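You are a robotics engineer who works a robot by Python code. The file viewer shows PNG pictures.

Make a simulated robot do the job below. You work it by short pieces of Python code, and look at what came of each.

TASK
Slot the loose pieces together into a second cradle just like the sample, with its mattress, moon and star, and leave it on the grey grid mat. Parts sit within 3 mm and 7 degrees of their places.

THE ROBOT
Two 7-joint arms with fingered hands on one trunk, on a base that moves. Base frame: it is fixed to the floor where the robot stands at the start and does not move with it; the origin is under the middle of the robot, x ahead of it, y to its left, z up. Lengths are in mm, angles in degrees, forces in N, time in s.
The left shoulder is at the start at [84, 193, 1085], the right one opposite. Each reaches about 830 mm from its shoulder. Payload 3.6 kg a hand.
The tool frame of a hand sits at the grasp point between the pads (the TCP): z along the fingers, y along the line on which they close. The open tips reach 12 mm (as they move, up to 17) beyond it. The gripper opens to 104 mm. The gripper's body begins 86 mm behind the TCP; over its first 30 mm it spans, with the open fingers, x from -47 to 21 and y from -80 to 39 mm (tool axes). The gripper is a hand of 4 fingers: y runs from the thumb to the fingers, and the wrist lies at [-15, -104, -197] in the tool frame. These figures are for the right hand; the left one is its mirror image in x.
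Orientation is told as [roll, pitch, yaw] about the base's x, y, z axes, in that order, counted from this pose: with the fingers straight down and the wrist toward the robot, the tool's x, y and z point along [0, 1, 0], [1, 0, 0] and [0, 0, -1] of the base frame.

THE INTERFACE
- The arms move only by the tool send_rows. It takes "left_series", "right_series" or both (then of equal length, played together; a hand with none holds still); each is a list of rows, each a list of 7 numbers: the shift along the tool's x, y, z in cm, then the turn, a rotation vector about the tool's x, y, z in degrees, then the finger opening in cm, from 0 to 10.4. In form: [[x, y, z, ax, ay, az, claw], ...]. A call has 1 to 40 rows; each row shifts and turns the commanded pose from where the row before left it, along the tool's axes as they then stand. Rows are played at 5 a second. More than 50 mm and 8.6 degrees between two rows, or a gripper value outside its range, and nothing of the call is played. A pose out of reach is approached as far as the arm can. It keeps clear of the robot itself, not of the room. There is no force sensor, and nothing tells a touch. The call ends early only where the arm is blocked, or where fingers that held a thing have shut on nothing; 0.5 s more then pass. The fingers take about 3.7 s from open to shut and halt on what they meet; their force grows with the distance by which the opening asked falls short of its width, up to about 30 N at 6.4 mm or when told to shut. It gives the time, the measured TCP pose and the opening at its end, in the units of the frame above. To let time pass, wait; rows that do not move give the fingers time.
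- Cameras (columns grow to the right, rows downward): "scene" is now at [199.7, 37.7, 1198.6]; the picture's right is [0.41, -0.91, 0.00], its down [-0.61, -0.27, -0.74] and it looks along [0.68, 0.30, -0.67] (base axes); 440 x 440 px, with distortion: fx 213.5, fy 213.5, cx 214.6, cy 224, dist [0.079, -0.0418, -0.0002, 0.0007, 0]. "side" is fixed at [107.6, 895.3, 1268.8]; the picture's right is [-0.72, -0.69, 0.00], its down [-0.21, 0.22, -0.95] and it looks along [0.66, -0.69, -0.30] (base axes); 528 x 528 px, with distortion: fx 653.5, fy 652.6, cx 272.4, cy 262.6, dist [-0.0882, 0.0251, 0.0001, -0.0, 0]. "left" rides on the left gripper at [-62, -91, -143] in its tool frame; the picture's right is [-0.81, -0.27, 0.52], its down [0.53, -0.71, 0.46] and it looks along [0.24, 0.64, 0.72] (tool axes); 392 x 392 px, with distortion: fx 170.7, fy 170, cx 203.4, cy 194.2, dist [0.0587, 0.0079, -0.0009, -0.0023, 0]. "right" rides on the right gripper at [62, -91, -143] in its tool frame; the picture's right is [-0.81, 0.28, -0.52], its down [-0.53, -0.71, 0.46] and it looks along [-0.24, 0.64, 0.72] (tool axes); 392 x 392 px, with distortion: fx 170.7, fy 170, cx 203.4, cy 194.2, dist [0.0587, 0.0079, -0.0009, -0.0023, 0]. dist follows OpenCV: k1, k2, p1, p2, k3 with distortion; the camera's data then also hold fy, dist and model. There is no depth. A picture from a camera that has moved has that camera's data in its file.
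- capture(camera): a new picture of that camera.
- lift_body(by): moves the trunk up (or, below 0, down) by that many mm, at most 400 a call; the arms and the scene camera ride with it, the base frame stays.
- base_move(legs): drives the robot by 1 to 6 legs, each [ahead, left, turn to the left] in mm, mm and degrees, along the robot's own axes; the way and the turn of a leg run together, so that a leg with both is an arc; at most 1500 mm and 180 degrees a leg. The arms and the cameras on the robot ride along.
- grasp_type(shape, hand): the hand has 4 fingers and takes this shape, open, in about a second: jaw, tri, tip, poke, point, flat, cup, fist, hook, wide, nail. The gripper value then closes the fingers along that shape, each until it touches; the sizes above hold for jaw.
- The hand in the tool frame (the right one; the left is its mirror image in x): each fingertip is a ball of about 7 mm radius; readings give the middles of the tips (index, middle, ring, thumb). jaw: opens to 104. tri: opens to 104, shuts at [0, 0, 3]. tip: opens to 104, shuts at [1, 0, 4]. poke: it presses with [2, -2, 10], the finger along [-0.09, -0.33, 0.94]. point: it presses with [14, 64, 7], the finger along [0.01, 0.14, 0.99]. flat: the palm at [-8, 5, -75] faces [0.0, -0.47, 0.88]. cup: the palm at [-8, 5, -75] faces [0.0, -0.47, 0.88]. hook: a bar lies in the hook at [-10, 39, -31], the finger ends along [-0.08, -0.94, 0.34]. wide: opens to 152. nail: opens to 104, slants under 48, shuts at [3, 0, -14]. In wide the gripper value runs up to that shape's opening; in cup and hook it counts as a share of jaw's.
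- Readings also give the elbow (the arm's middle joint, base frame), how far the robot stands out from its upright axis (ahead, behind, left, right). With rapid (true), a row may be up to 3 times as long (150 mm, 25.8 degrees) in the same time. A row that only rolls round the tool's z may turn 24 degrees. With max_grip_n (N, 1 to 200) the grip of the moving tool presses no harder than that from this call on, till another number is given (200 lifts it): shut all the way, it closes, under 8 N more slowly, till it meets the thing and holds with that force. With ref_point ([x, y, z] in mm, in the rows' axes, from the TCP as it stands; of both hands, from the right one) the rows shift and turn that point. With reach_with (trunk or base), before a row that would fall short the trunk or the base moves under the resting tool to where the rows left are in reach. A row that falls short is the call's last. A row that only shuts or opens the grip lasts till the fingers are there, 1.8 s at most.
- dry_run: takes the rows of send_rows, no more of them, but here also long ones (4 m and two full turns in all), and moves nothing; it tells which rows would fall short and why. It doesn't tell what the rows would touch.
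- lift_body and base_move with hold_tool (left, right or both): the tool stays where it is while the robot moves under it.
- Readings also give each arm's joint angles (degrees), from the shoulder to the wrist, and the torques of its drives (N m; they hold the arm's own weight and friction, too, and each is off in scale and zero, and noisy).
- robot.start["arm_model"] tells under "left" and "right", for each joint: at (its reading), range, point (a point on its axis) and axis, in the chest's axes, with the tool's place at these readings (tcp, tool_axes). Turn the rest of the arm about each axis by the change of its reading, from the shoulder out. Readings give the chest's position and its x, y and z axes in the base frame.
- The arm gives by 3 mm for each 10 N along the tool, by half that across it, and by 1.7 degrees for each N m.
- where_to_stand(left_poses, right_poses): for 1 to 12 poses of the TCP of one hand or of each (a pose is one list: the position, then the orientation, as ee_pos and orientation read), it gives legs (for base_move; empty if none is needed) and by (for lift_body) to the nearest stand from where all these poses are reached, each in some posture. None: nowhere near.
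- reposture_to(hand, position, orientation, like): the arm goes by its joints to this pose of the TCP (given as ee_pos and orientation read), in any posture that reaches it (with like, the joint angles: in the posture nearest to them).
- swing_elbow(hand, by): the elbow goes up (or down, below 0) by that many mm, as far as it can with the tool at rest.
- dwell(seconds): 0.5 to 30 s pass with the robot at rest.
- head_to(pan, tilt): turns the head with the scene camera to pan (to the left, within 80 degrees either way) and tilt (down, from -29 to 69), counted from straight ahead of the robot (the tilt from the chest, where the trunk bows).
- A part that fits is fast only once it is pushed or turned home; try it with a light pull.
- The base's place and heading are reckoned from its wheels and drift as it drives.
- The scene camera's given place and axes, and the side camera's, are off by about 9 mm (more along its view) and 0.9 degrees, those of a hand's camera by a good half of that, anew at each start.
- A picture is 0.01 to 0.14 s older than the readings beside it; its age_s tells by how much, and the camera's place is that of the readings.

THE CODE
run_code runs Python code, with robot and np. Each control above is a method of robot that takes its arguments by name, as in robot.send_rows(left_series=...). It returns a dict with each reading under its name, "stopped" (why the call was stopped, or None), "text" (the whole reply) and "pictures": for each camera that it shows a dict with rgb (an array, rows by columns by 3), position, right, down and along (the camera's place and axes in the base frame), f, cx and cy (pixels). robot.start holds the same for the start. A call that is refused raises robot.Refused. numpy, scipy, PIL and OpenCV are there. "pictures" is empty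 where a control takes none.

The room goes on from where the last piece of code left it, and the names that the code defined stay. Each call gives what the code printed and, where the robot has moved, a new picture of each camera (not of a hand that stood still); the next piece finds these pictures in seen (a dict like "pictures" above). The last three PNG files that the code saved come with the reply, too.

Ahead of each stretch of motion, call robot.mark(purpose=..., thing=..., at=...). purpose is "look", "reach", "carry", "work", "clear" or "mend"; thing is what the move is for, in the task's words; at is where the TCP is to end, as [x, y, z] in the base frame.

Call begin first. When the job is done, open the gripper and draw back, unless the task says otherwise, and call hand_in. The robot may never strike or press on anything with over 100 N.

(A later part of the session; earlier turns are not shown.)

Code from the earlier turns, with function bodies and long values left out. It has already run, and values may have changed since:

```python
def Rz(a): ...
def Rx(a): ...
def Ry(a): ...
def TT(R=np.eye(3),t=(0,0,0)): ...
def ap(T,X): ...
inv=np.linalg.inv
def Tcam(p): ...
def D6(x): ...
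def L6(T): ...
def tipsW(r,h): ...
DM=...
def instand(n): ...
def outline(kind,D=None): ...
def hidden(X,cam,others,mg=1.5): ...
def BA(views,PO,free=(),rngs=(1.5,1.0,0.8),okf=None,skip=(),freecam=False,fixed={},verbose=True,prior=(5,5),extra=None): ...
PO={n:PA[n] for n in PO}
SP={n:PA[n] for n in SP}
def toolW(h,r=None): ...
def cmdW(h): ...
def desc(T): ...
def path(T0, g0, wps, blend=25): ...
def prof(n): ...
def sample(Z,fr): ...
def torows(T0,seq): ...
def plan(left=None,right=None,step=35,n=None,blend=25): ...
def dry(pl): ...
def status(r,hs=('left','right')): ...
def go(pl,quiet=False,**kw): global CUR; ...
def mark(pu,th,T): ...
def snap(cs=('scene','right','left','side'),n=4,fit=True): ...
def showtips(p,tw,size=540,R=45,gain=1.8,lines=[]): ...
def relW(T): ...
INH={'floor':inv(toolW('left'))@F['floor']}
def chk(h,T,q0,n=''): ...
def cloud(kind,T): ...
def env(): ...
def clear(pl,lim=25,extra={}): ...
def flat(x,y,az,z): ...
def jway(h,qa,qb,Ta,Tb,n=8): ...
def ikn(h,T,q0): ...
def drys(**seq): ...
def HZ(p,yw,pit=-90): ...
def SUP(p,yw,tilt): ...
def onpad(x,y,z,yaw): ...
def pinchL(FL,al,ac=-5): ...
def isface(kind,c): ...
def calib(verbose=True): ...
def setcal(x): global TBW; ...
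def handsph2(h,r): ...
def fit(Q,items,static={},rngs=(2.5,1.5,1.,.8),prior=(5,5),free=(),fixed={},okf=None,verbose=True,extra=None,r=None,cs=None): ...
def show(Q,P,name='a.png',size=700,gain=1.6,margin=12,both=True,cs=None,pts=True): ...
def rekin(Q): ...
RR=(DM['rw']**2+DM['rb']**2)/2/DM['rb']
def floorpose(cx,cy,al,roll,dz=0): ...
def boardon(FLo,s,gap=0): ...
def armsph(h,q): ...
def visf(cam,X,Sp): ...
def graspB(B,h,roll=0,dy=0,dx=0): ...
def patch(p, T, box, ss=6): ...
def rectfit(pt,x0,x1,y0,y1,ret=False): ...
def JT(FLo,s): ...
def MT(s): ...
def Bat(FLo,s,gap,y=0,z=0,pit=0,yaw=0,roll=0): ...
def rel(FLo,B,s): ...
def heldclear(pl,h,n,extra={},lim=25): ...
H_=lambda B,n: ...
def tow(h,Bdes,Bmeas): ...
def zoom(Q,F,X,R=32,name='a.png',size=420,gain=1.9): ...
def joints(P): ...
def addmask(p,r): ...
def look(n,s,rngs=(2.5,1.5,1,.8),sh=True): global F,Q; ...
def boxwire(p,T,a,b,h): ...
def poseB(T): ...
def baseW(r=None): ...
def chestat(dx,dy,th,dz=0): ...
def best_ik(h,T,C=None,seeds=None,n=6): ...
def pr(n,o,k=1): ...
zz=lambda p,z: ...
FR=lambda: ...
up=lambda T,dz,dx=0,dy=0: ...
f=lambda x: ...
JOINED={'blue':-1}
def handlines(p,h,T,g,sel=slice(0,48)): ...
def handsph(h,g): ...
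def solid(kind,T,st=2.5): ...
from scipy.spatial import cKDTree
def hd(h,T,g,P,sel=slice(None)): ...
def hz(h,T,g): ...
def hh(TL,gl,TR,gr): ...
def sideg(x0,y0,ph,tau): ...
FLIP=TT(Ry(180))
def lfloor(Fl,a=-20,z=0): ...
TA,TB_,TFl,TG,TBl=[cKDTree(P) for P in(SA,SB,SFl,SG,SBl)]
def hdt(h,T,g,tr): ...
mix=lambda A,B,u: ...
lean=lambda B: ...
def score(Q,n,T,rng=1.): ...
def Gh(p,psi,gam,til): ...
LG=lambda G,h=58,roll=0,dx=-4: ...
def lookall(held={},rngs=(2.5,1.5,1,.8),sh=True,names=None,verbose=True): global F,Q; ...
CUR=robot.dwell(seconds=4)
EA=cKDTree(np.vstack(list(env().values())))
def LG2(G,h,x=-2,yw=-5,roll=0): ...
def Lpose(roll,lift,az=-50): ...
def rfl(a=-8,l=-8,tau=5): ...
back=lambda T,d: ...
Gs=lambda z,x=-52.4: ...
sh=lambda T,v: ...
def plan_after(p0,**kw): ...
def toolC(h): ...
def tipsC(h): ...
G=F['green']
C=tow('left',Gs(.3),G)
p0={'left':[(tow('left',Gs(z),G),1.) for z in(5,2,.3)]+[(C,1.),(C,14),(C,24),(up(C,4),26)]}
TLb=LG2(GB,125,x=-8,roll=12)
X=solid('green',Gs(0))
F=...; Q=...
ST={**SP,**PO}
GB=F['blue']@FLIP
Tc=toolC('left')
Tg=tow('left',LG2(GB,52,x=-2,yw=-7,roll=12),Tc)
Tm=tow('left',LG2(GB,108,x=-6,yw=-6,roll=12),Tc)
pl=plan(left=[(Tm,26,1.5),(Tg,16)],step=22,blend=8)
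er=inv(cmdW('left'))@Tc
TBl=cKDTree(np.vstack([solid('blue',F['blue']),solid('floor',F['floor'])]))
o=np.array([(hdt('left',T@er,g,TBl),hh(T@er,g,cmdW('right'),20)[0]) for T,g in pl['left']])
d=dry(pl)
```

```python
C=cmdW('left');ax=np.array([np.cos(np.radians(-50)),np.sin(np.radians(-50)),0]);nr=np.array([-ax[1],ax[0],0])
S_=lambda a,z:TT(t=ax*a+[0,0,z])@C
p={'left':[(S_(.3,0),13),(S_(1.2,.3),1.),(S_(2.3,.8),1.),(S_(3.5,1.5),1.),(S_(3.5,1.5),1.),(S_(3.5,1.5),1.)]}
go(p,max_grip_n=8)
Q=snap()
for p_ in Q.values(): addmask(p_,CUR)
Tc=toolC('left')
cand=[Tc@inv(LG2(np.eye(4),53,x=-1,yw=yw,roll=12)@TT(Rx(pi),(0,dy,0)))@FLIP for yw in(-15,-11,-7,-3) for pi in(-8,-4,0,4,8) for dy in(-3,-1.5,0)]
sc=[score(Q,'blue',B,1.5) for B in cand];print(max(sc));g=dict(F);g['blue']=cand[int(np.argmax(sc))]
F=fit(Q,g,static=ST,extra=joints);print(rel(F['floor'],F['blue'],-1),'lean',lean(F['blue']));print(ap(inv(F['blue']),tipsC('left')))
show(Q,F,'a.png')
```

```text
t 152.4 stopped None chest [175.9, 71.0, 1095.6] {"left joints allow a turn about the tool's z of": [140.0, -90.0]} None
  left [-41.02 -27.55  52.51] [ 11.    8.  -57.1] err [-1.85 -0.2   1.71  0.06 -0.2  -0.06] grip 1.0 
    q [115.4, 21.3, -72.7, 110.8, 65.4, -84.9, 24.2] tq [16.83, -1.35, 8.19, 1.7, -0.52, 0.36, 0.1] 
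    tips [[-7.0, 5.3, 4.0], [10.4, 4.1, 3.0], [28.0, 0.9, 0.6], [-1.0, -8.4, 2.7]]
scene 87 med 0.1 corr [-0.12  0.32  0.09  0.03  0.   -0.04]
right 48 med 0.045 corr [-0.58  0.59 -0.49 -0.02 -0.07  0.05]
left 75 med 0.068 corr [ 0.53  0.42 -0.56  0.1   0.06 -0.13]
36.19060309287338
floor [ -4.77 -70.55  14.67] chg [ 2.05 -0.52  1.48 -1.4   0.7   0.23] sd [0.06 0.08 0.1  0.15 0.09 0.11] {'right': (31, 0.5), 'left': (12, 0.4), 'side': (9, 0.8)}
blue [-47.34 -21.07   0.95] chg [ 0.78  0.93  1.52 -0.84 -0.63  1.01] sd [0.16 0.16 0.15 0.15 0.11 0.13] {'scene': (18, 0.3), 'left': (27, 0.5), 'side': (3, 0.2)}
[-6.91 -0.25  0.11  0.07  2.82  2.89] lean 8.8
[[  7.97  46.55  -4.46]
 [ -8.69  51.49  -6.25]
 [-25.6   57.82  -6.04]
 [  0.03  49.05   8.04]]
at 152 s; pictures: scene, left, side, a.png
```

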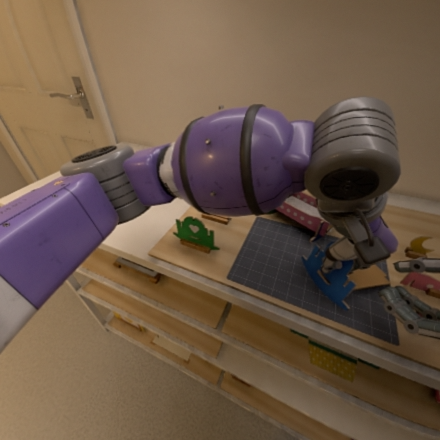

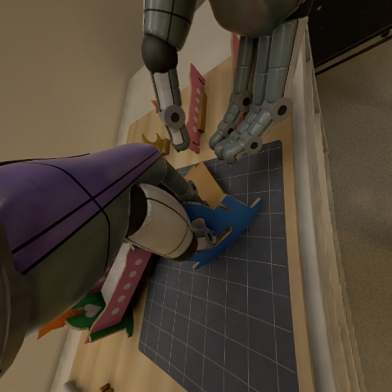

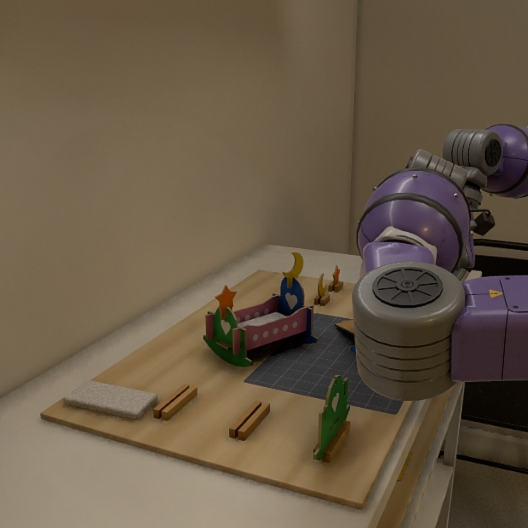

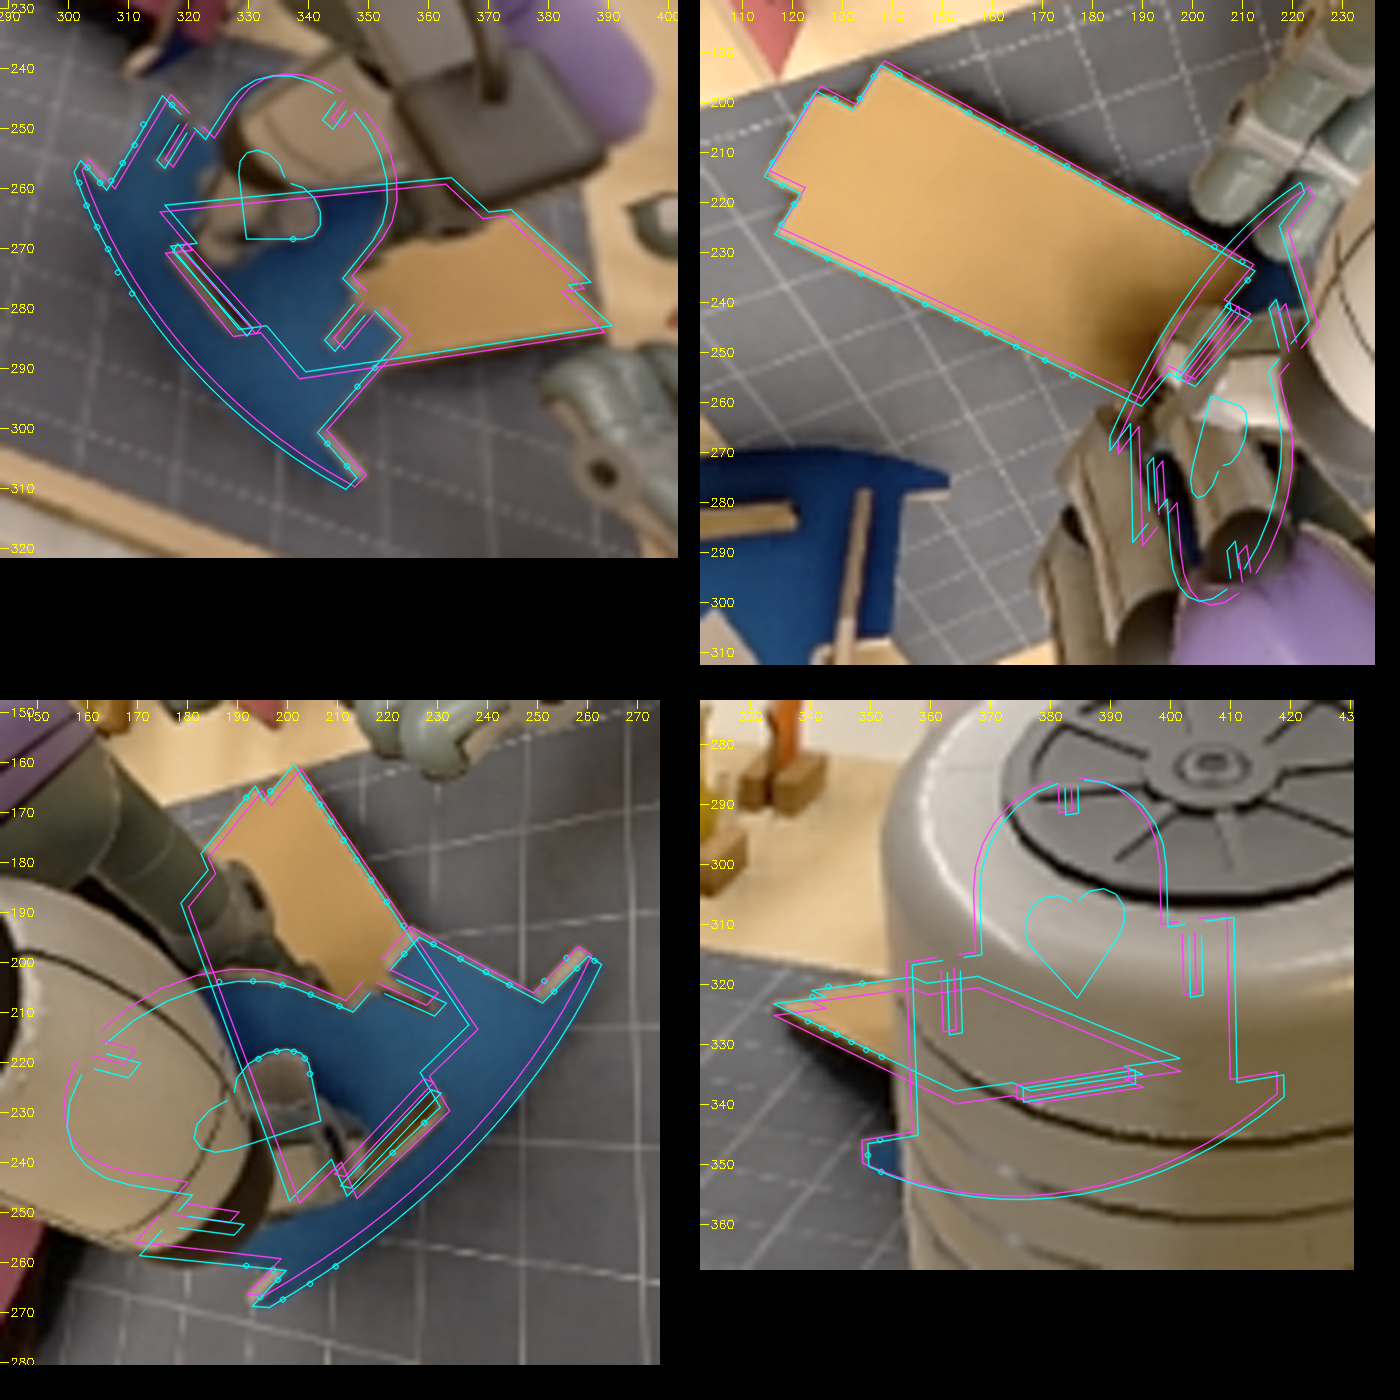

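```python
INH['blue']=inv(toolC('left'))@F['blue']
azof=lambda T:np.degrees(np.arctan2(T[1,0],T[0,0]))
AZ=azof(F['floor']);cfar=np.array([58.2,29.45,-1.5]);P0=ap(F['floor'],cfar);print(AZ,P0)
def Lroll(roll,lift):
    for sl in np.arange(6,25,.05):
        T=TT(Rz(AZ)@Ry(sl)@Rx(-roll));T=TT(t=P0-ap(T,cfar))@T;T=up(T,-ap(T,[cfar,(67.9,14.6,-1.5)])[:,2].min())
        if cloud('blue',Bat(T,-1,-9.7,0,0,1))[:,2].min()>lift: return T,sl
seq=[]
for u,gp in((.08,-9),(.3,-9.8),(.55,-10.1),(.8,-10.4),(1,-10.6)):
    T,sl=Lroll(24*u,1.5+7*u);C=tow('left',Bat(T,-1,gp,0,0,1.5),F['blue']);seq.append((C,None));print(round(sl,1),T[:3,3],desc(C))
TFp=T;HRf=TFp@rfl(-6,-12,8);X=np.vstack([solid('blue',Bat(T,-1,-9.7,0,0,1.5))])
for dl in(0,15,32):
    H=TFp@rfl(-6,-12-dl,8);print(desc(H),hz('right',H,16),hdt('right',H,16,TB_),hd('right',H,16,X),hh(C,1,H,16),hd('right',H,16,solid('floor',TFp)))
print(hdt('left',C,1,EA));HRp=TFp@rfl(-6,-46,8)
pl=plan(left=seq,right=[(up(HRp,1),18)],step=16,blend=10);d=dry(pl)
print([hh(a[0],1,b[0],18)[0] for a,b in zip(pl['left'],pl['right'])],[hdt('right',b[0],18,TB_) for b in pl['right']])
```

```text
-49.61862361660781 [ 54.3  -94.6    0.89]
11.9 [ -4.65 -70.65  15.95] [-37.43 -29.38  55.39] [  9.73   9.28 -60.12]
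12.3 [ -3.94 -70.93  17.71] [-34.14 -28.78  57.07] [  4.52   8.74 -59.83]
12.5 [ -2.93 -71.04  20.64] [-30.75 -27.29  59.57] [ -1.36   7.97 -59.39]
13.1 [ -1.59 -71.05  24.05] [-26.98 -25.9   62.58] [ -7.28   7.59 -58.86]
13.9 [ -0.26 -71.04  26.94] [-23.7  -24.87  65.19] [-12.05   7.61 -58.37]
[-14.13 -77.05  34.1 ] [ -25.03   55.41 -160.65] (4.7, 2) 6.1 (16.2, 25) (17.4, (4, 39)) (6.0, 36)
[-23.62 -87.05  40.02] [ -25.03   55.41 -160.65] (10.6, 2) 7.3 (16.4, 25) (24.0, (3, 37)) (6.0, 36)
[-34.37 -98.38  46.73] [ -25.03   55.41 -160.65] (17.3, 2) 10.3 (16.8, 24) (32.3, (3, 36)) (10.8, 36)
38.4
12 rows: every row is in reach
left fingertips at the last pose, as now bent (base frame): [[596.0, 163.0, 928.0], [606.0, 179.0, 925.0], [614.0, 194.0, 925.0], [590.0, 177.0, 929.0]]
right fingertips at the last pose, as now bent (base frame): [[611.0, 94.0, 898.0], [596.0, 102.0, 902.0], [580.0, 107.0, 907.0], [621.0, 109.0, 929.0]]
[13.8, 12.6, 13.0, 14.7, 16.7, 18.6, 21.5, 25.0, 28.2, 30.7, 32.1, 32.6] [34.5, 32.6, 29.7, 26.4, 23.5, 20.6, 18.0, 16.0, 14.1, 12.8, 11.5, 11.1]
at 152 s; pictures: scene, side
```

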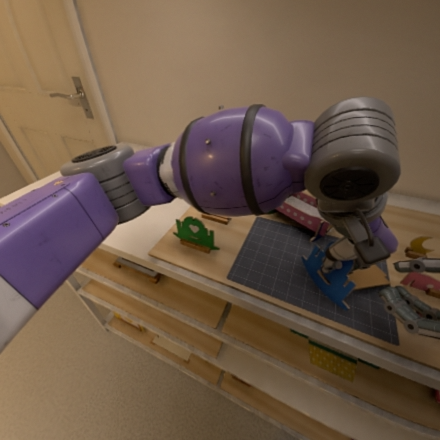

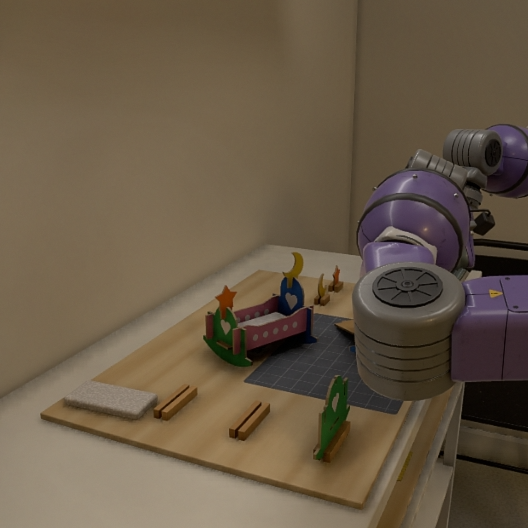

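```python
HRp=TFp@rfl(-6,-50,8);pl=plan(left=seq,right=[(up(HRp,1),18)],step=16,blend=10);d=dry(pl)
def lookall(held={},rngs=(2.5,1.5,1,.8),sh=True,names=None,verbose=True,guess={}):
    global Q,F
    Q=snap();g=dict(F);g.update(guess)
    for n,h in held.items(): g[n]=toolC(h)@INH[n]
    F=fit(Q,g,static=ST,extra=joints,rngs=rngs,verbose=verbose)
    for n,h in held.items(): I=inv(toolC(h))@F[n];print(n,'slip',L6(inv(INH[n])@I));INH[n]=I
    for n,s in JOINED.items(): print(n,'rel',rel(F['floor'],F[n],s),'lean',lean(F[n]),'low',cloud(n,F[n])[:,2].min().round(1))
    if sh: show(Q,{n:F[n] for n in names or F},'a.png')
if 'every row' in d['text']:
    mark('mend','floor board',HRp);go(pl);lookall({'blue':'left'},guess={'floor':TFp})
    print(ap(inv(F['floor']),tipsC('right')))
```

```text
12 rows: every row is in reach
left fingertips at the last pose, as now bent (base frame): [[596.0, 163.0, 928.0], [606.0, 179.0, 925.0], [614.0, 194.0, 925.0], [590.0, 177.0, 929.0]]
right fingertips at the last pose, as now bent (base frame): [[610.0, 91.0, 900.0], [596.0, 99.0, 904.0], [580.0, 104.0, 909.0], [620.0, 105.0, 930.0]]
t 155.2 stopped None chest [175.8, 71.0, 1095.8] {"left joints allow a turn about the tool's z of": [90.0, -150.0], "right joints allow a turn about the tool's z of": [220.0, -60.0]} None
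  left [-25.13 -24.9   63.01] [-12.1   7.8 -58.6] err [-0.74 -0.43  2.46  0.24 -0.02  0.19] grip 0.3 
    q [111.1, 22.9, -64.3, 95.2, 84.9, -80.6, 14.3] tq [17.41, -2.0, 8.18, 2.53, 0.03, 0.5, 0.09] 
    tips [[-6.3, 7.1, 4.3], [10.7, 4.8, 3.3], [28.0, 0.9, 0.6], [-0.2, -8.2, 1.7]]
  right [ -36.82 -102.24   49.01] [ -25.3   55.3 -160.7] err [ 1.01  0.15  1.4  -0.08 -0.22  0.07] grip 16.9 
    q [114.8, 61.4, -74.9, 122.6, -84.4, 74.0, 22.8] tq [12.69, 1.55, 7.86, -0.18, 0.03, -0.35, 0.13] 
    tips [[6.3, 16.6, 3.2], [-10.8, 16.5, 4.1], [-27.7, 16.3, 0.2], [-0.2, -16.7, 3.1]]
scene 88 med 0.092 corr [ 0.36  0.27 -0.31  0.03 -0.06 -0.01]
right 33 med 0.036 corr [ 0.19 -0.22  0.26  0.06 -0.06  0.08]
left 62 med 0.041 corr [ 0.91 -0.3   0.18 -0.05 -0.12 -0.12]
floor [  3.48 -72.47  25.11] chg [ 3.84  2.13 -0.07  2.49 -0.12 -0.35] sd [0.06 0.1  0.08 0.09 0.08 0.12] {'scene': (11, 0.6), 'right': (30, 0.4), 'left': (11, 0.3), 'side': (6, 0.4)}
blue [-46.78 -28.61  15.85] chg [-1.42  0.49  0.51 -0.3   0.15 -1.08] sd [0.14 0.09 0.12 0.09 0.11 0.12] {'scene': (37, 0.7), 'right': (11, 0.5), 'left': (27, 0.5)}
blue slip [-1.35  0.72  0.62 -0.12  0.07 -1.  ]
blue rel [-7.07 -0.07  0.07  1.08  0.97  0.54] lean 13.0 low 7.9
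[[ -2.38 -54.18 -15.59]
 [-19.49 -53.43 -15.56]
 [-36.35 -57.38 -14.56]
 [ -8.75 -48.3   17.21]]
at 155 s; pictures: scene, right, left, side, a.png
```

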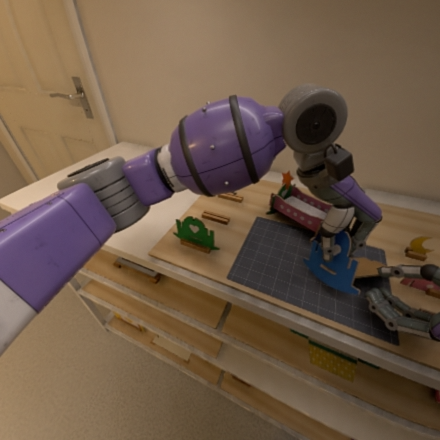

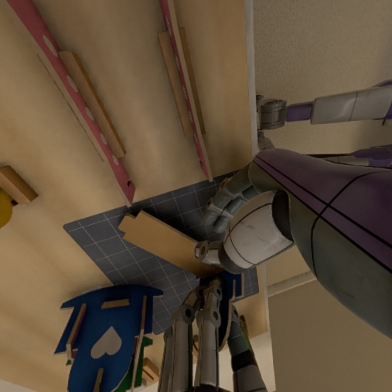

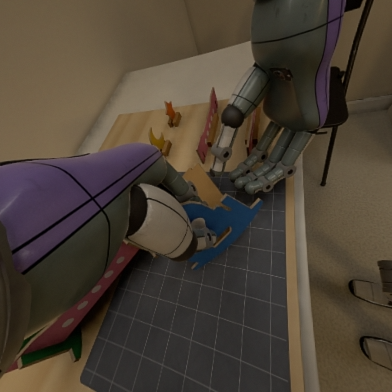

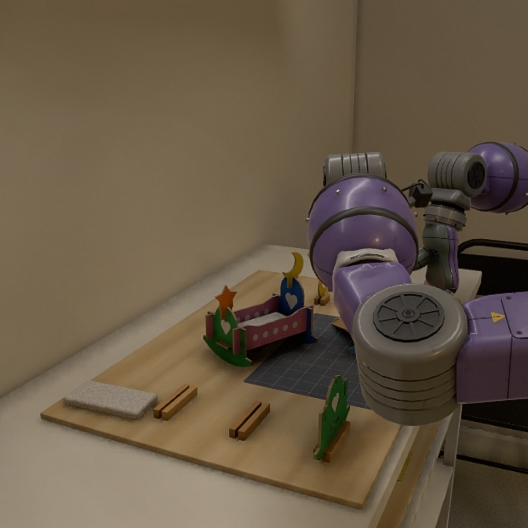

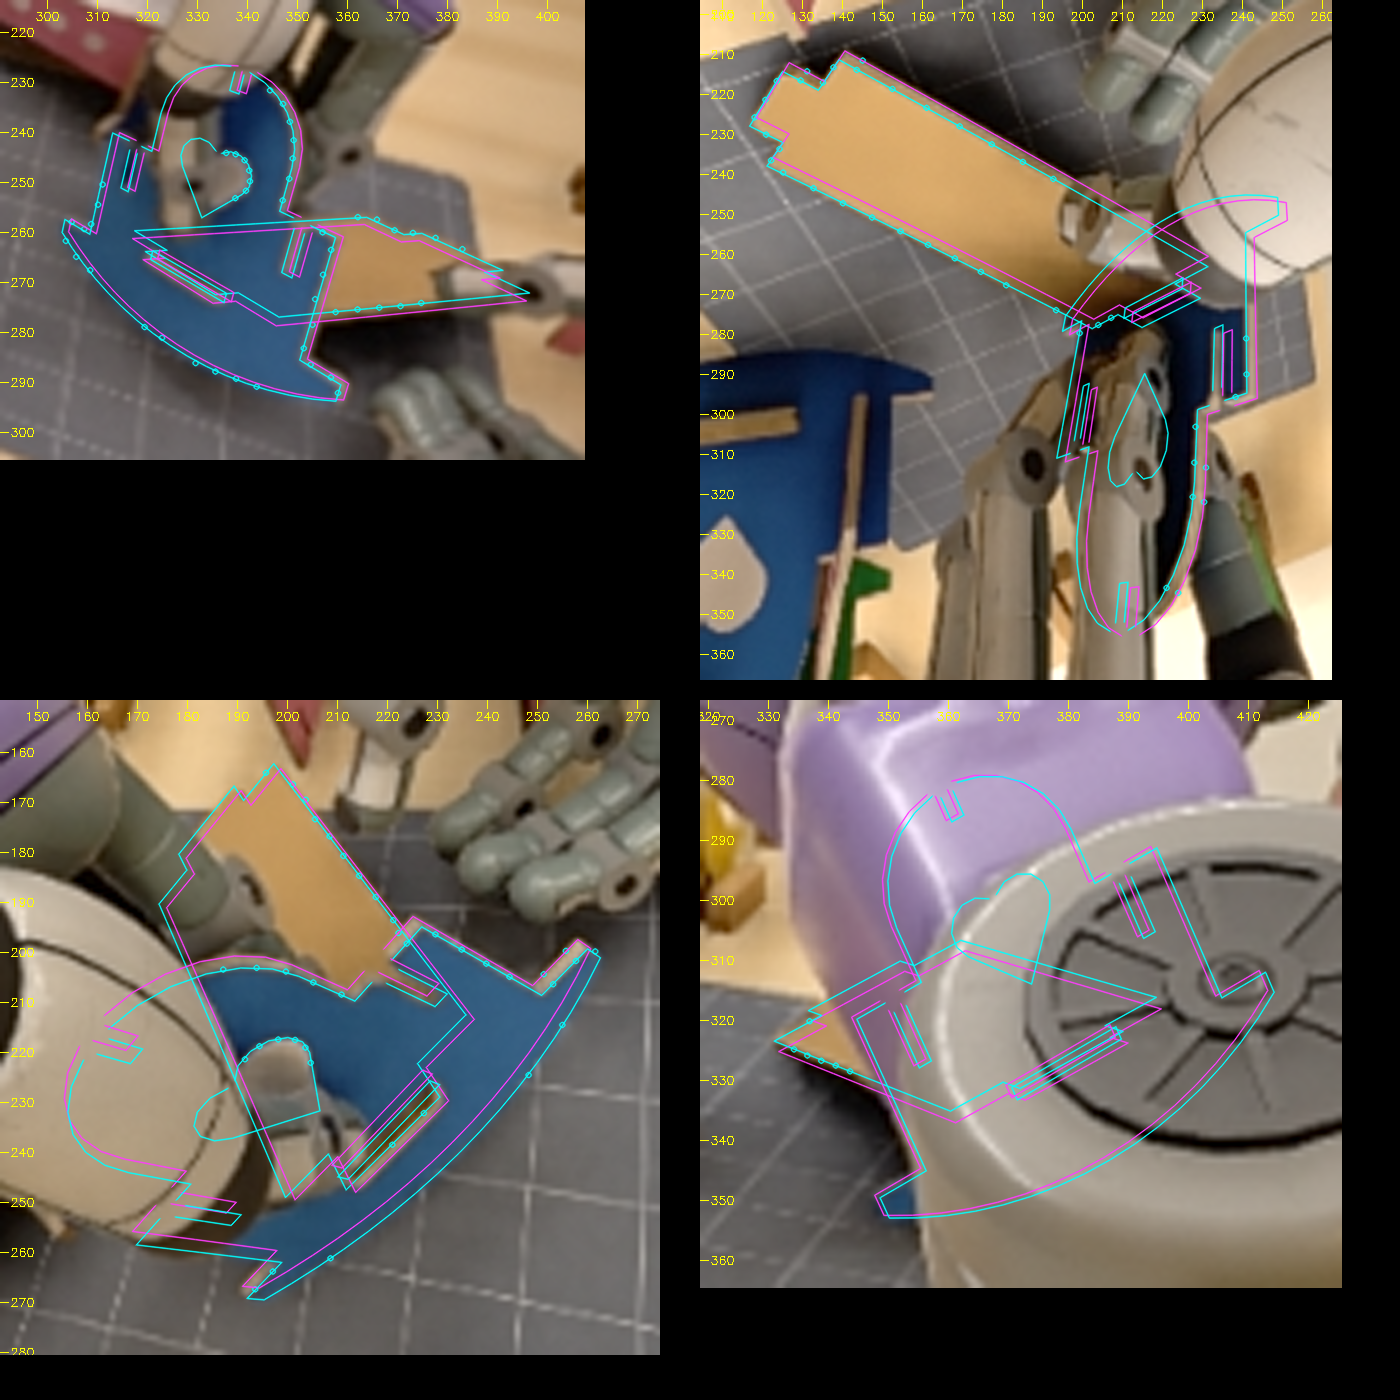

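```python
Tc=toolC('right');er=inv(cmdW('right'))@Tc
H=F['floor']@rfl(-9,-13,9)@TT(Rz(-6));Hm=F['floor']@rfl(-9,-36,9)@TT(Rz(-4))
Cg=tow('right',H,Tc);pl=plan(right=[(tow('right',Hm,Tc),18),(Cg,14)],step=16,blend=6)
X=solid('floor',F['floor']);XB=solid('blue',F['blue'])
o=np.array([(hz('right',T@er,g)[0],hdt('right',T@er,g,TB_),hd('right',T@er,g,X)[0],hd('right',T@er,g,XB)[0],hh(toolC('left'),1,T@er,g)[0]) for T,g in pl['right']]);print(o.T)
pl['right']+=[(Cg,1.)]*3;d=dry(pl)
if 'every row' in d['text'] and o.min()>2:
    mark('mend','floor board',Cg);go(pl,max_grip_n=8);lookall({'blue':'left'})
    print(ap(inv(F['floor']),tipsC('right')))
```

```text
[[16.6 14.  10.   6.4  4.3  3.6]
 [10.4  8.5  5.5  3.2  2.9  2.9]
 [15.1 11.4  7.   5.7  5.1  4.9]
 [16.9 17.  17.4 17.7 17.9 18. ]
 [31.9 28.9 24.4 19.1 15.8 14.7]]
9 rows: every row is in reach
right fingertips at the last pose, as now bent (base frame): [[626.0, 122.0, 886.0], [611.0, 130.0, 888.0], [594.0, 134.0, 892.0], [632.0, 137.0, 915.0]]
t 158.2 stopped None chest [175.8, 71.0, 1095.8] {"right joints allow a turn about the tool's z of": [290.0, -80.0]} None
  right [-14.38 -76.34  34.11] [ -15.8   59.  -150.5] err [-0.18  0.46  0.99  0.01  0.05 -0.17] grip 0.0 
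    q [113.8, 55.2, -77.1, 120.8, -93.7, 72.9, 23.6] tq [13.54, 2.0, 7.71, -0.01, -0.09, -0.3, 0.13] 
    tips [[5.9, 5.8, 4.0], [-11.5, 5.3, 3.5], [-28.2, 1.8, 0.3], [0.2, -8.1, 3.1]]
scene 87 med 0.099 corr [-0.2   0.61  0.05  0.07  0.01 -0.03]
right 31 med 0.023 corr [-0.03 -0.53 -0.66  0.09 -0.08  0.04]
left 62 med 0.043 corr [ 0.8  -0.3   0.17 -0.05 -0.09 -0.12]
floor [  3.4  -72.74  25.28] chg [ 0.11 -0.28  0.1  -0.14  0.3  -0.8 ] sd [0.06 0.12 0.09 0.1  0.08 0.11] {'scene': (8, 0.6), 'right': (26, 0.5), 'left': (4, 0.9), 'side': (6, 0.2)}
blue [-46.41 -28.24  16.04] chg [-0.44 -0.11 -0.06 -0.28 -0.02 -0.28] sd [0.14 0.09 0.12 0.09 0.12 0.11] {'scene': (38, 0.6), 'right': (12, 1.0), 'left': (27, 0.6), 'side': (3, 0.9)}
blue slip [-0.36  0.13  0.06 -0.1  -0.1  -0.2 ]
blue rel [-6.93  0.16  0.02  0.75  1.15  1.23] lean 13.0 low 8.2
[[ -2.99 -14.37  -6.04]
 [-20.32 -15.23  -7.48]
 [-37.29 -18.29  -5.48]
 [-10.27 -13.33   7.09]]
at 158 s; pictures: scene, right, side, a.png
```

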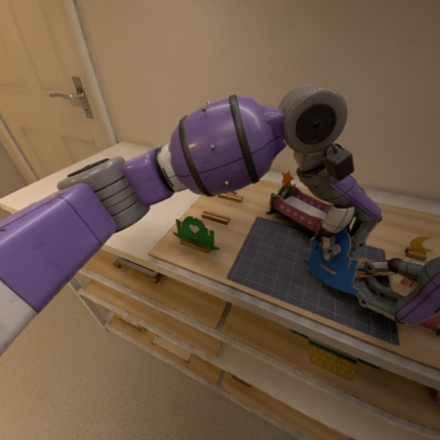

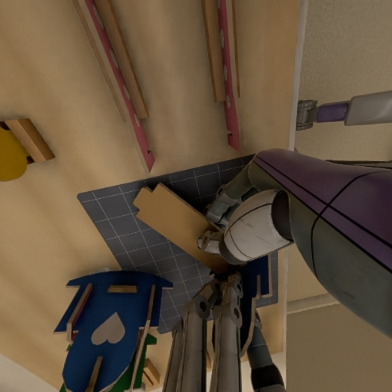

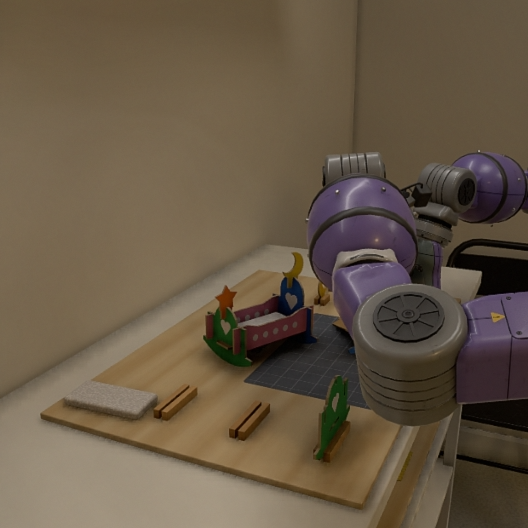

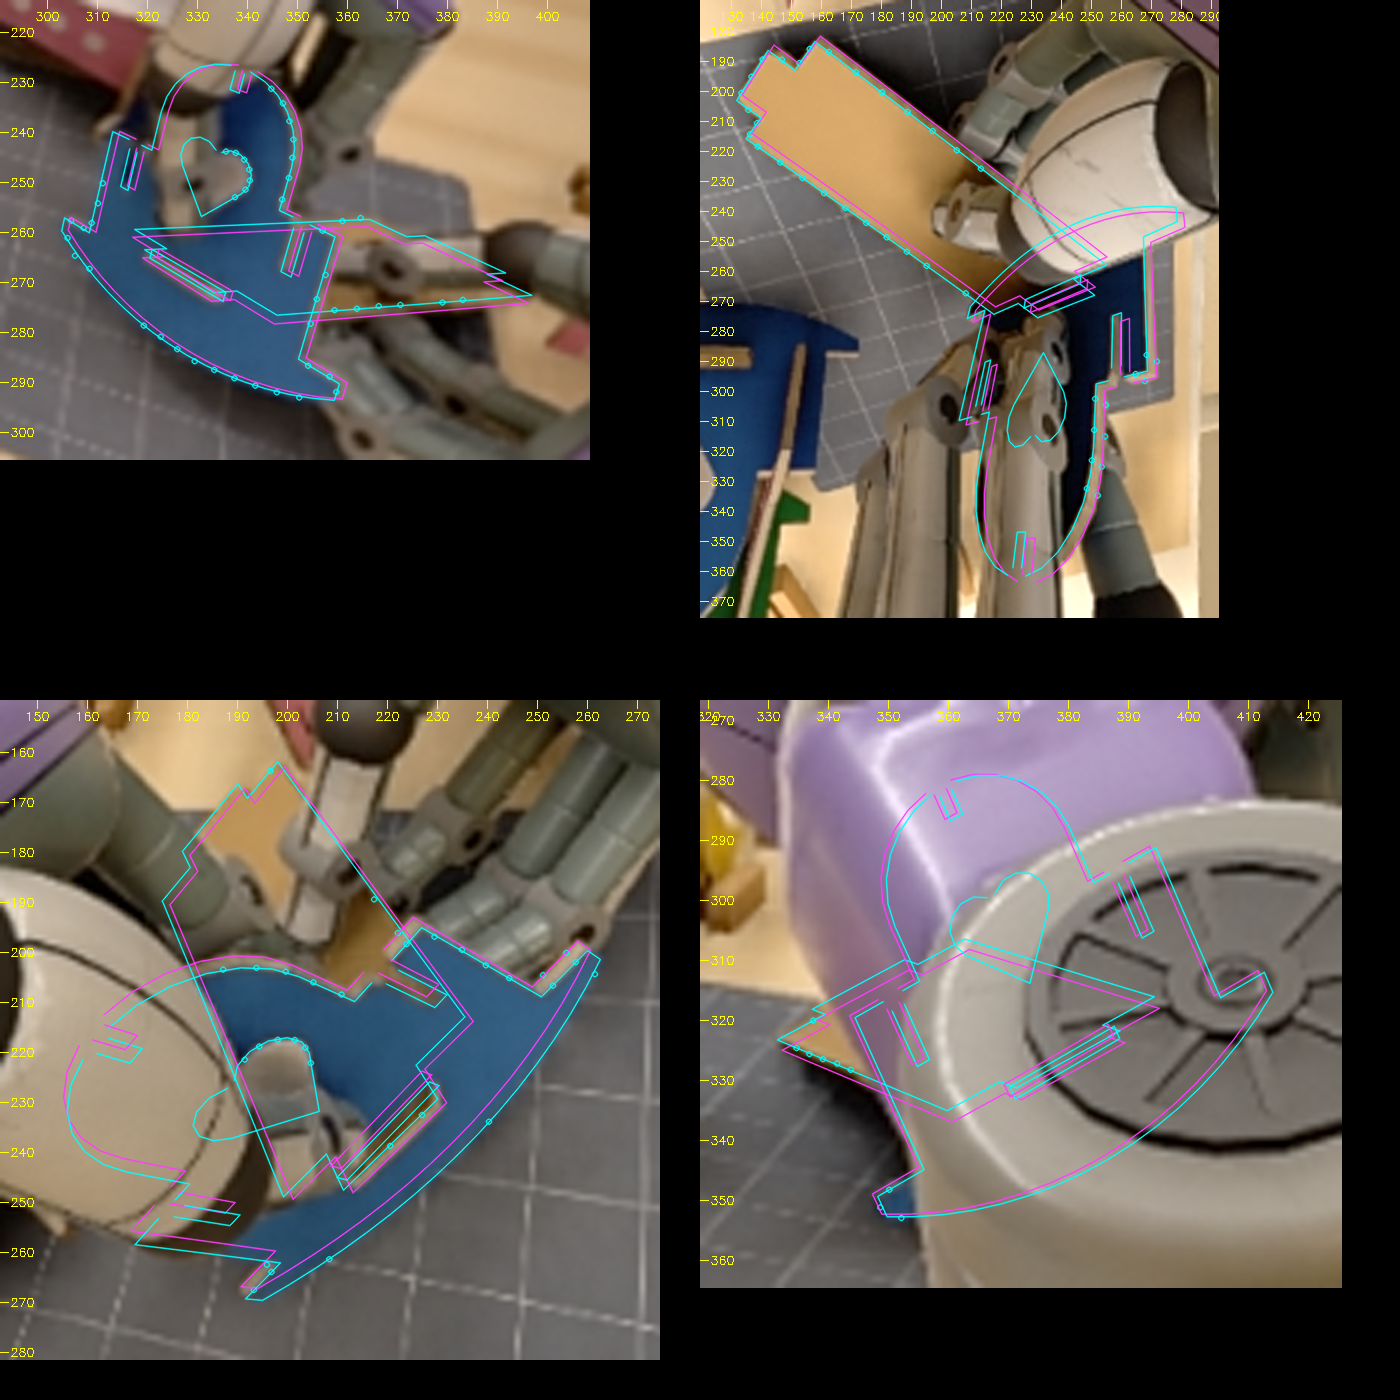

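```python
INH['floor']=inv(toolC('right'))@F['floor']
AZ=-52.;ax=np.array([np.cos(np.radians(AZ)),np.sin(np.radians(AZ)),0]);nr=np.array([-ax[1],ax[0],0])
Fd=floorpose(-17,-48,AZ,19,4);r0=rel(F['floor'],F['blue'],-1);pl={'left':[],'right':[]};o=[]
erL=inv(cmdW('left'))@toolC('left');erR=inv(cmdW('right'))@toolC('right')
for u in prof(12):
    T=up(mix(F['floor'],Fd,u),3*np.sin(np.pi*u));v=r0*(1-u)+np.array([-8.5,r0[1],r0[2],0,-1,0])*u
    B=JT(T,-1)@D6(v)@inv(MT(-1));pl['left'].append((tow('left',B,F['blue']),1.));pl['right'].append((tow('right',T,F['floor']),1.))
    a,b=pl['left'][-1][0]@erL,pl['right'][-1][0]@erR
    o.append((cloud('floor',T)[:,2].min(),cloud('blue',B)[:,2].min(),hz('right',b,1)[0],hdt('right',b,1,TB_),hdt('left',a,1,EA),EA.query(cloud('blue',B))[0].min()))
o=np.array(o);print(o.round(1).T,desc(pl['left'][-1][0]),desc(pl['right'][-1][0]));d=dry(pl)
if 'every row' in d['text'] and o.min()>1.5:
    mark('mend','floor board',pl['right'][-1][0]);go(pl);lookall({'blue':'left','floor':'right'});print(L6(inv(Fd)@F['floor']))
```

```text
[[ 1.7  3.8  7.  10.4 13.5 16.3 18.8 20.9 22.9 24.3 25.2 25.5]
 [ 8.3  8.6  9.   9.2  9.2  8.8  8.2  7.2  6.1  5.   4.3  4.1]
 [ 9.5 10.5 12.1 13.7 15.1 16.1 16.5 16.4 16.  15.6 15.3 15.1]
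 [ 5.1  7.7 11.9 16.4 20.8 25.1 29.2 33.3 37.3 40.6 42.6 43.2]
 [39.1 39.8 41.1 42.9 44.7 45.6 46.6 47.9 49.3 50.5 51.3 51.6]
 [48.5 49.1 50.2 51.5 52.9 54.4 56.  57.7 59.4 60.9 61.8 62.1]] [-40.3    9.33  61.63] [ -6.85  -3.8  -61.76] [-29.32 -44.73  41.72] [  11.71   61.47 -128.11]
12 rows: every row is in reach
left fingertips at the last pose, as now bent (base frame): [[571.0, 190.0, 924.0], [581.0, 204.0, 923.0], [590.0, 219.0, 924.0], [564.0, 205.0, 925.0]]
right fingertips at the last pose, as now bent (base frame): [[606.0, 151.0, 902.0], [592.0, 160.0, 902.0], [576.0, 167.0, 903.0], [603.0, 160.0, 915.0]]
t 160.9 stopped None chest [174.8, 70.0, 1096.2] {"left joints allow a turn about the tool's z of": [170.0, -190.0], "right joints allow a turn about the tool's z of": [280.0, -80.0]} None
  left [-41.33  10.22  59.21] [ -6.9  -3.6 -61.8] err [-0.21 -1.43  2.37  0.2  -0.05  0.02] grip 0.4 
    q [103.9, 35.1, -60.0, 111.2, 81.1, -71.5, 10.2] tq [14.87, -0.97, 6.83, 1.91, 0.02, 0.63, 0.04] 
    tips [[-5.5, 6.1, 4.0], [10.1, 5.7, 4.4], [27.4, 2.2, 1.0], [-0.2, -8.2, 1.7]]
  right [-27.78 -43.48  42.41] [  11.5   61.3 -128.3] err [ 0.15 -1.53  1.43 -0.18 -0.04  0.06] grip 0.0 
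    q [117.6, 47.4, -82.0, 130.5, -110.9, 80.2, 41.0] tq [13.68, 1.21, 7.95, -0.32, -0.53, -0.57, 0.17] 
    tips [[5.9, 7.2, 3.9], [-11.5, 5.3, 3.5], [-28.5, 2.6, 0.4], [0.2, -8.1, 3.1]]
scene 68 med 0.098 corr [-0.31 -0.16 -0.02 -0.01  0.04  0.03]
right 55 med 0.028 corr [-0.23  0.2   0.67  0.11 -0.14 -0.07]
left 59 med 0.044 corr [ 0.15  0.36 -1.25  0.01 -0.02  0.05]
floor [-10.86 -41.77  34.44] chg [-0.83 -2.12 -2.66 -2.55  0.96  1.27] sd [0.07 0.24 0.17 0.11 0.12 0.15] {'scene': (10, 0.3), 'right': (28, 0.4), 'left': (5, 0.7)}
blue [-58.24   1.    11.4 ] chg [ 4.04 -0.89  0.58 -2.95 -0.93  2.91] sd [0.13 0.09 0.12 0.1  0.1  0.1 ] {'scene': (39, 0.4), 'right': (9, 0.7), 'left': (25, 0.5)}
blue slip [ 4.06 -0.87  0.62 -2.92 -0.96  2.92]
floor slip [-0.85 -2.29 -2.39 -2.6   0.87  1.27]
blue rel [-8.25  0.23 -0.02 -0.01 -2.8  -2.26] lean 3.2 low 3.6
[-1.13 -0.41 -0.81 -2.93  1.03  1.32]
at 161 s; pictures: scene, right, left, side, a.png
```

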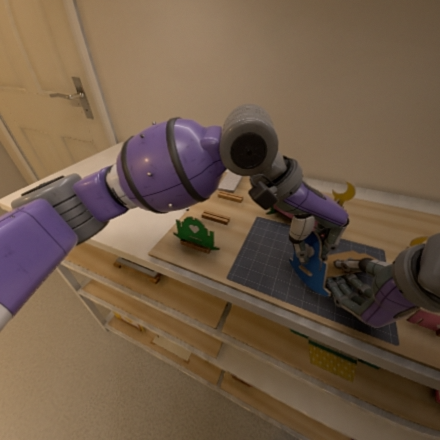

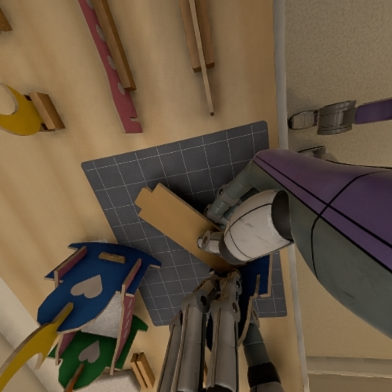

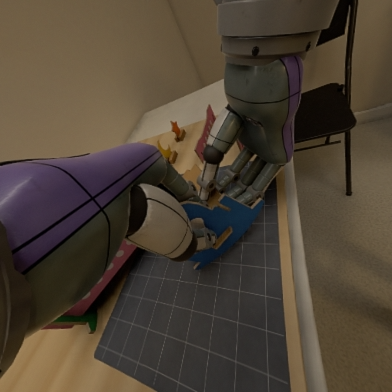

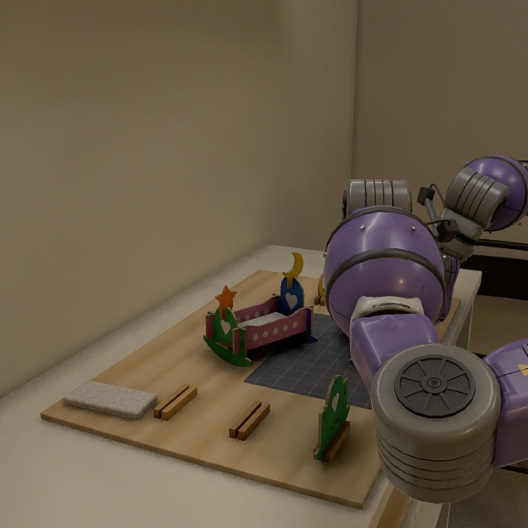

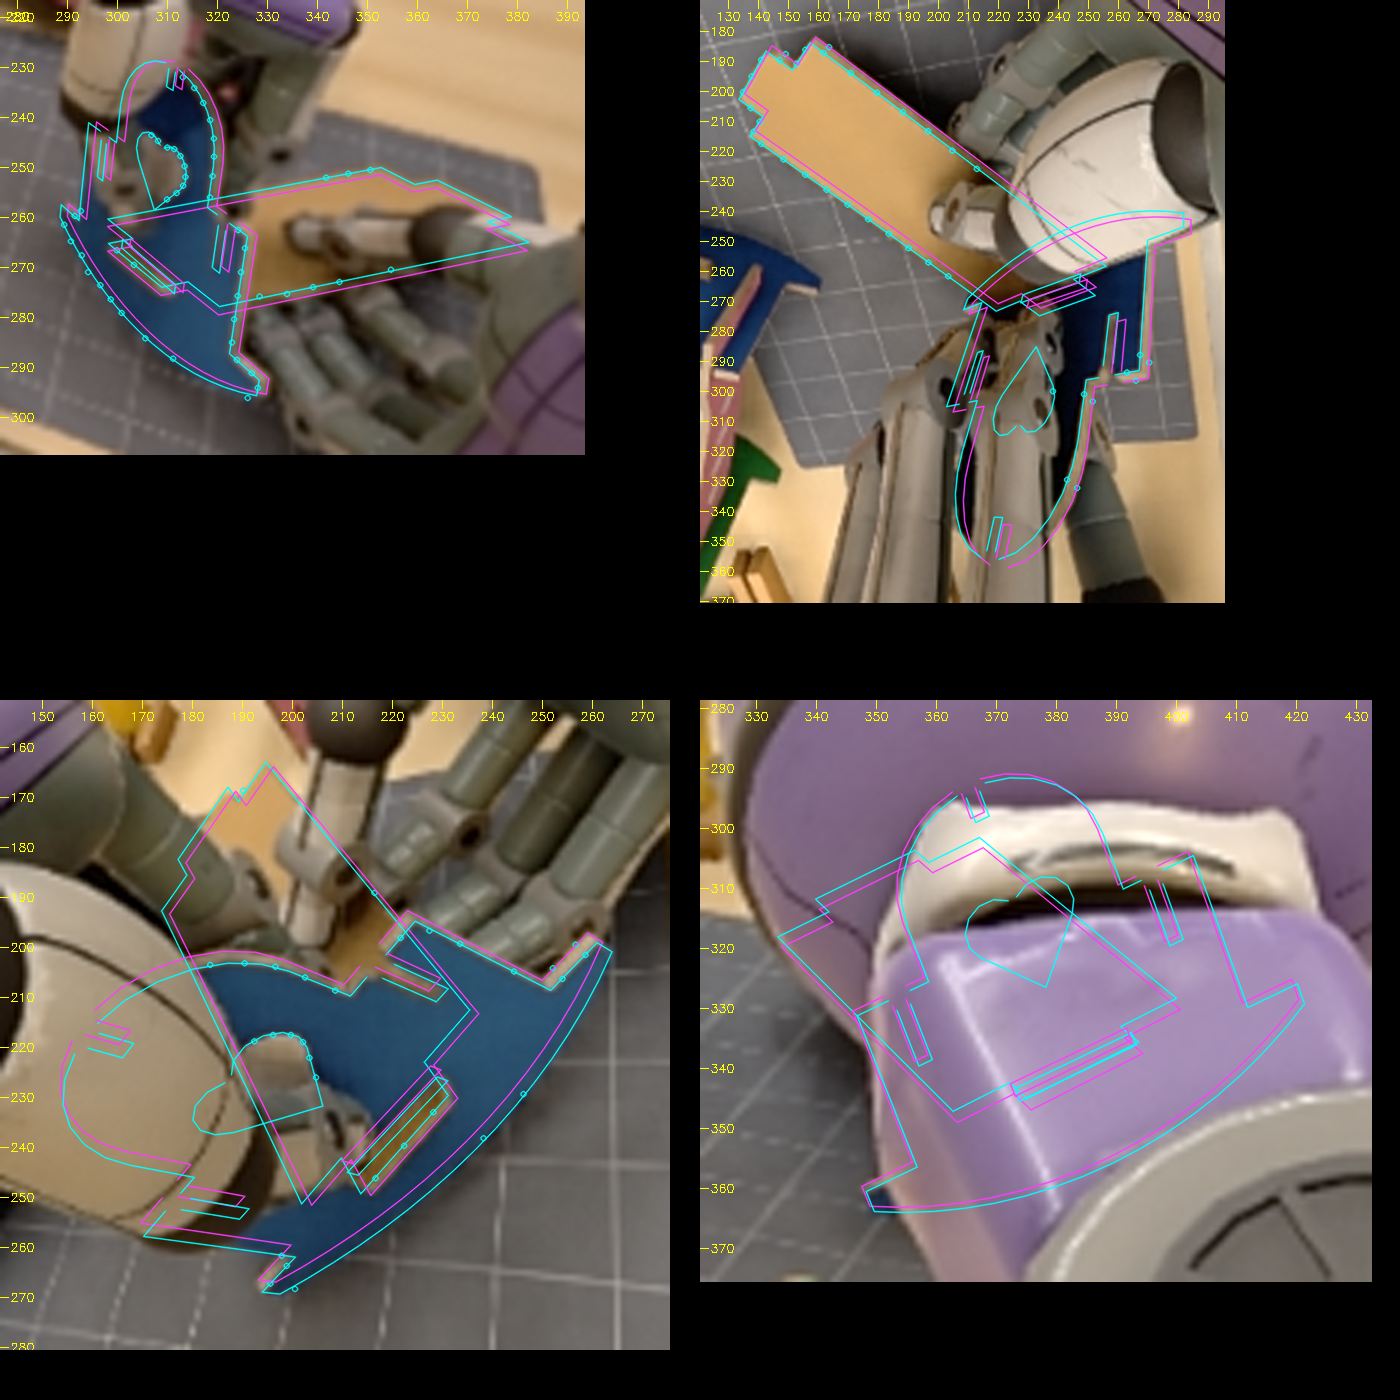

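```python
def fpar(T):
    az=azof(T);pit=-np.degrees(np.arcsin(T[2,0]));R=(Rz(az)@Ry(pit)).T@T[:3,:3];roll=-np.degrees(np.arctan2(R[2,1],R[2,2]))
    c=ap(T,[(0,0,RR-DM['mz'])])[0];n_=np.array([-np.sin(np.radians(az)),np.cos(np.radians(az)),0]);c0=c-n_*RR*np.radians(roll)
    return np.array([c0[0],c0[1],az,roll,c[2]-RR,pit])
fp=fpar(F['floor']);print(fp)
Fd=floorpose(*fp[:4],1.2);r0=rel(F['floor'],F['blue'],-1);pl={'left':[],'right':[]}
for u in (.3,.7,1,1):
    T=mix(F['floor'],Fd,u);v=r0*(1-u)+np.array([-11.5,r0[1],r0[2],0,-1,0])*u
    pl['left'].append((tow('left',JT(T,-1)@D6(v)@inv(MT(-1)),F['blue']),1.));pl['right'].append((tow('right',T,F['floor']),1.))
mark('work','blue end board',pl['left'][-1][0]);go(pl);lookall({'blue':'left','floor':'right'},sh=False);print(fpar(F['floor']))
zoom(Q,F,JT(F['floor'],-1)[:3,3],R=40)
```

```text
[-18.21 -50.1  -51.13  21.92   1.9    1.42]
t 162.0 stopped None chest [174.8, 70.1, 1096.2] {"left joints allow a turn about the tool's z of": [170.0, -160.0], "right joints allow a turn about the tool's z of": [280.0, -80.0]} None
  left [-40.5    7.17  56.51] [ -6.7  -5.7 -59.1] err [-1.48 -2.15  2.92  0.31 -0.27  0.04] grip 0.3 
    q [102.4, 36.1, -59.7, 113.3, 77.9, -69.1, 13.3] tq [15.67, -0.97, 7.74, 2.56, -0.1, 0.86, 0.11] 
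    tips [[-5.5, 6.1, 4.0], [10.1, 5.7, 4.4], [27.5, 3.1, -0.7], [-0.1, -7.5, 2.6]]
  right [-27.7  -45.64  39.41] [  14.6   60.9 -125.3] err [-0.1   0.86  1.25 -0.18 -0.23 -0.19] grip 0.0 
    q [117.7, 47.0, -82.5, 130.9, -112.5, 81.1, 41.3] tq [14.5, 0.35, 7.73, -0.22, -0.46, -0.47, 0.06] 
    tips [[5.9, 7.2, 3.9], [-11.5, 5.3, 3.5], [-27.3, 1.3, 0.0], [0.2, -8.1, 3.1]]
scene 65 med 0.096 corr [-0.65  0.28  0.23  0.04  0.09  0.02]
right 56 med 0.042 corr [ 0.28  0.16 -0.23  0.05 -0.26 -0.  ]
left 61 med 0.04 corr [ 0.82 -0.4  -1.2  -0.07 -0.01  0.08]
floor [ -9.79 -43.18  32.68] chg [-0.05  1.51  0.31  0.38  1.11 -0.28] sd [0.06 0.18 0.13 0.1  0.09 0.12] {'scene': (10, 0.5), 'right': (26, 0.2), 'left': (5, 0.8)}
blue [-55.6   -1.24   8.81] chg [-2.67  1.18  2.15 -2.16 -0.21 -0.71] sd [0.13 0.09 0.11 0.1  0.1  0.1 ] {'scene': (36, 0.4), 'right': (8, 0.5), 'left': (29, 0.4), 'side': (3, 1.5)}
blue slip [-2.67  1.17  2.16 -2.15 -0.22 -0.72]
floor slip [-0.11  1.39  0.41  0.42  1.   -0.29]
blue rel [-9.55  0.19  0.06 -0.11 -2.54 -0.04] lean 3.0 low 1.4
[-17.61 -50.54 -51.58  21.49   0.38   0.69]
at 162 s; pictures: scene, right, side, a.png
```

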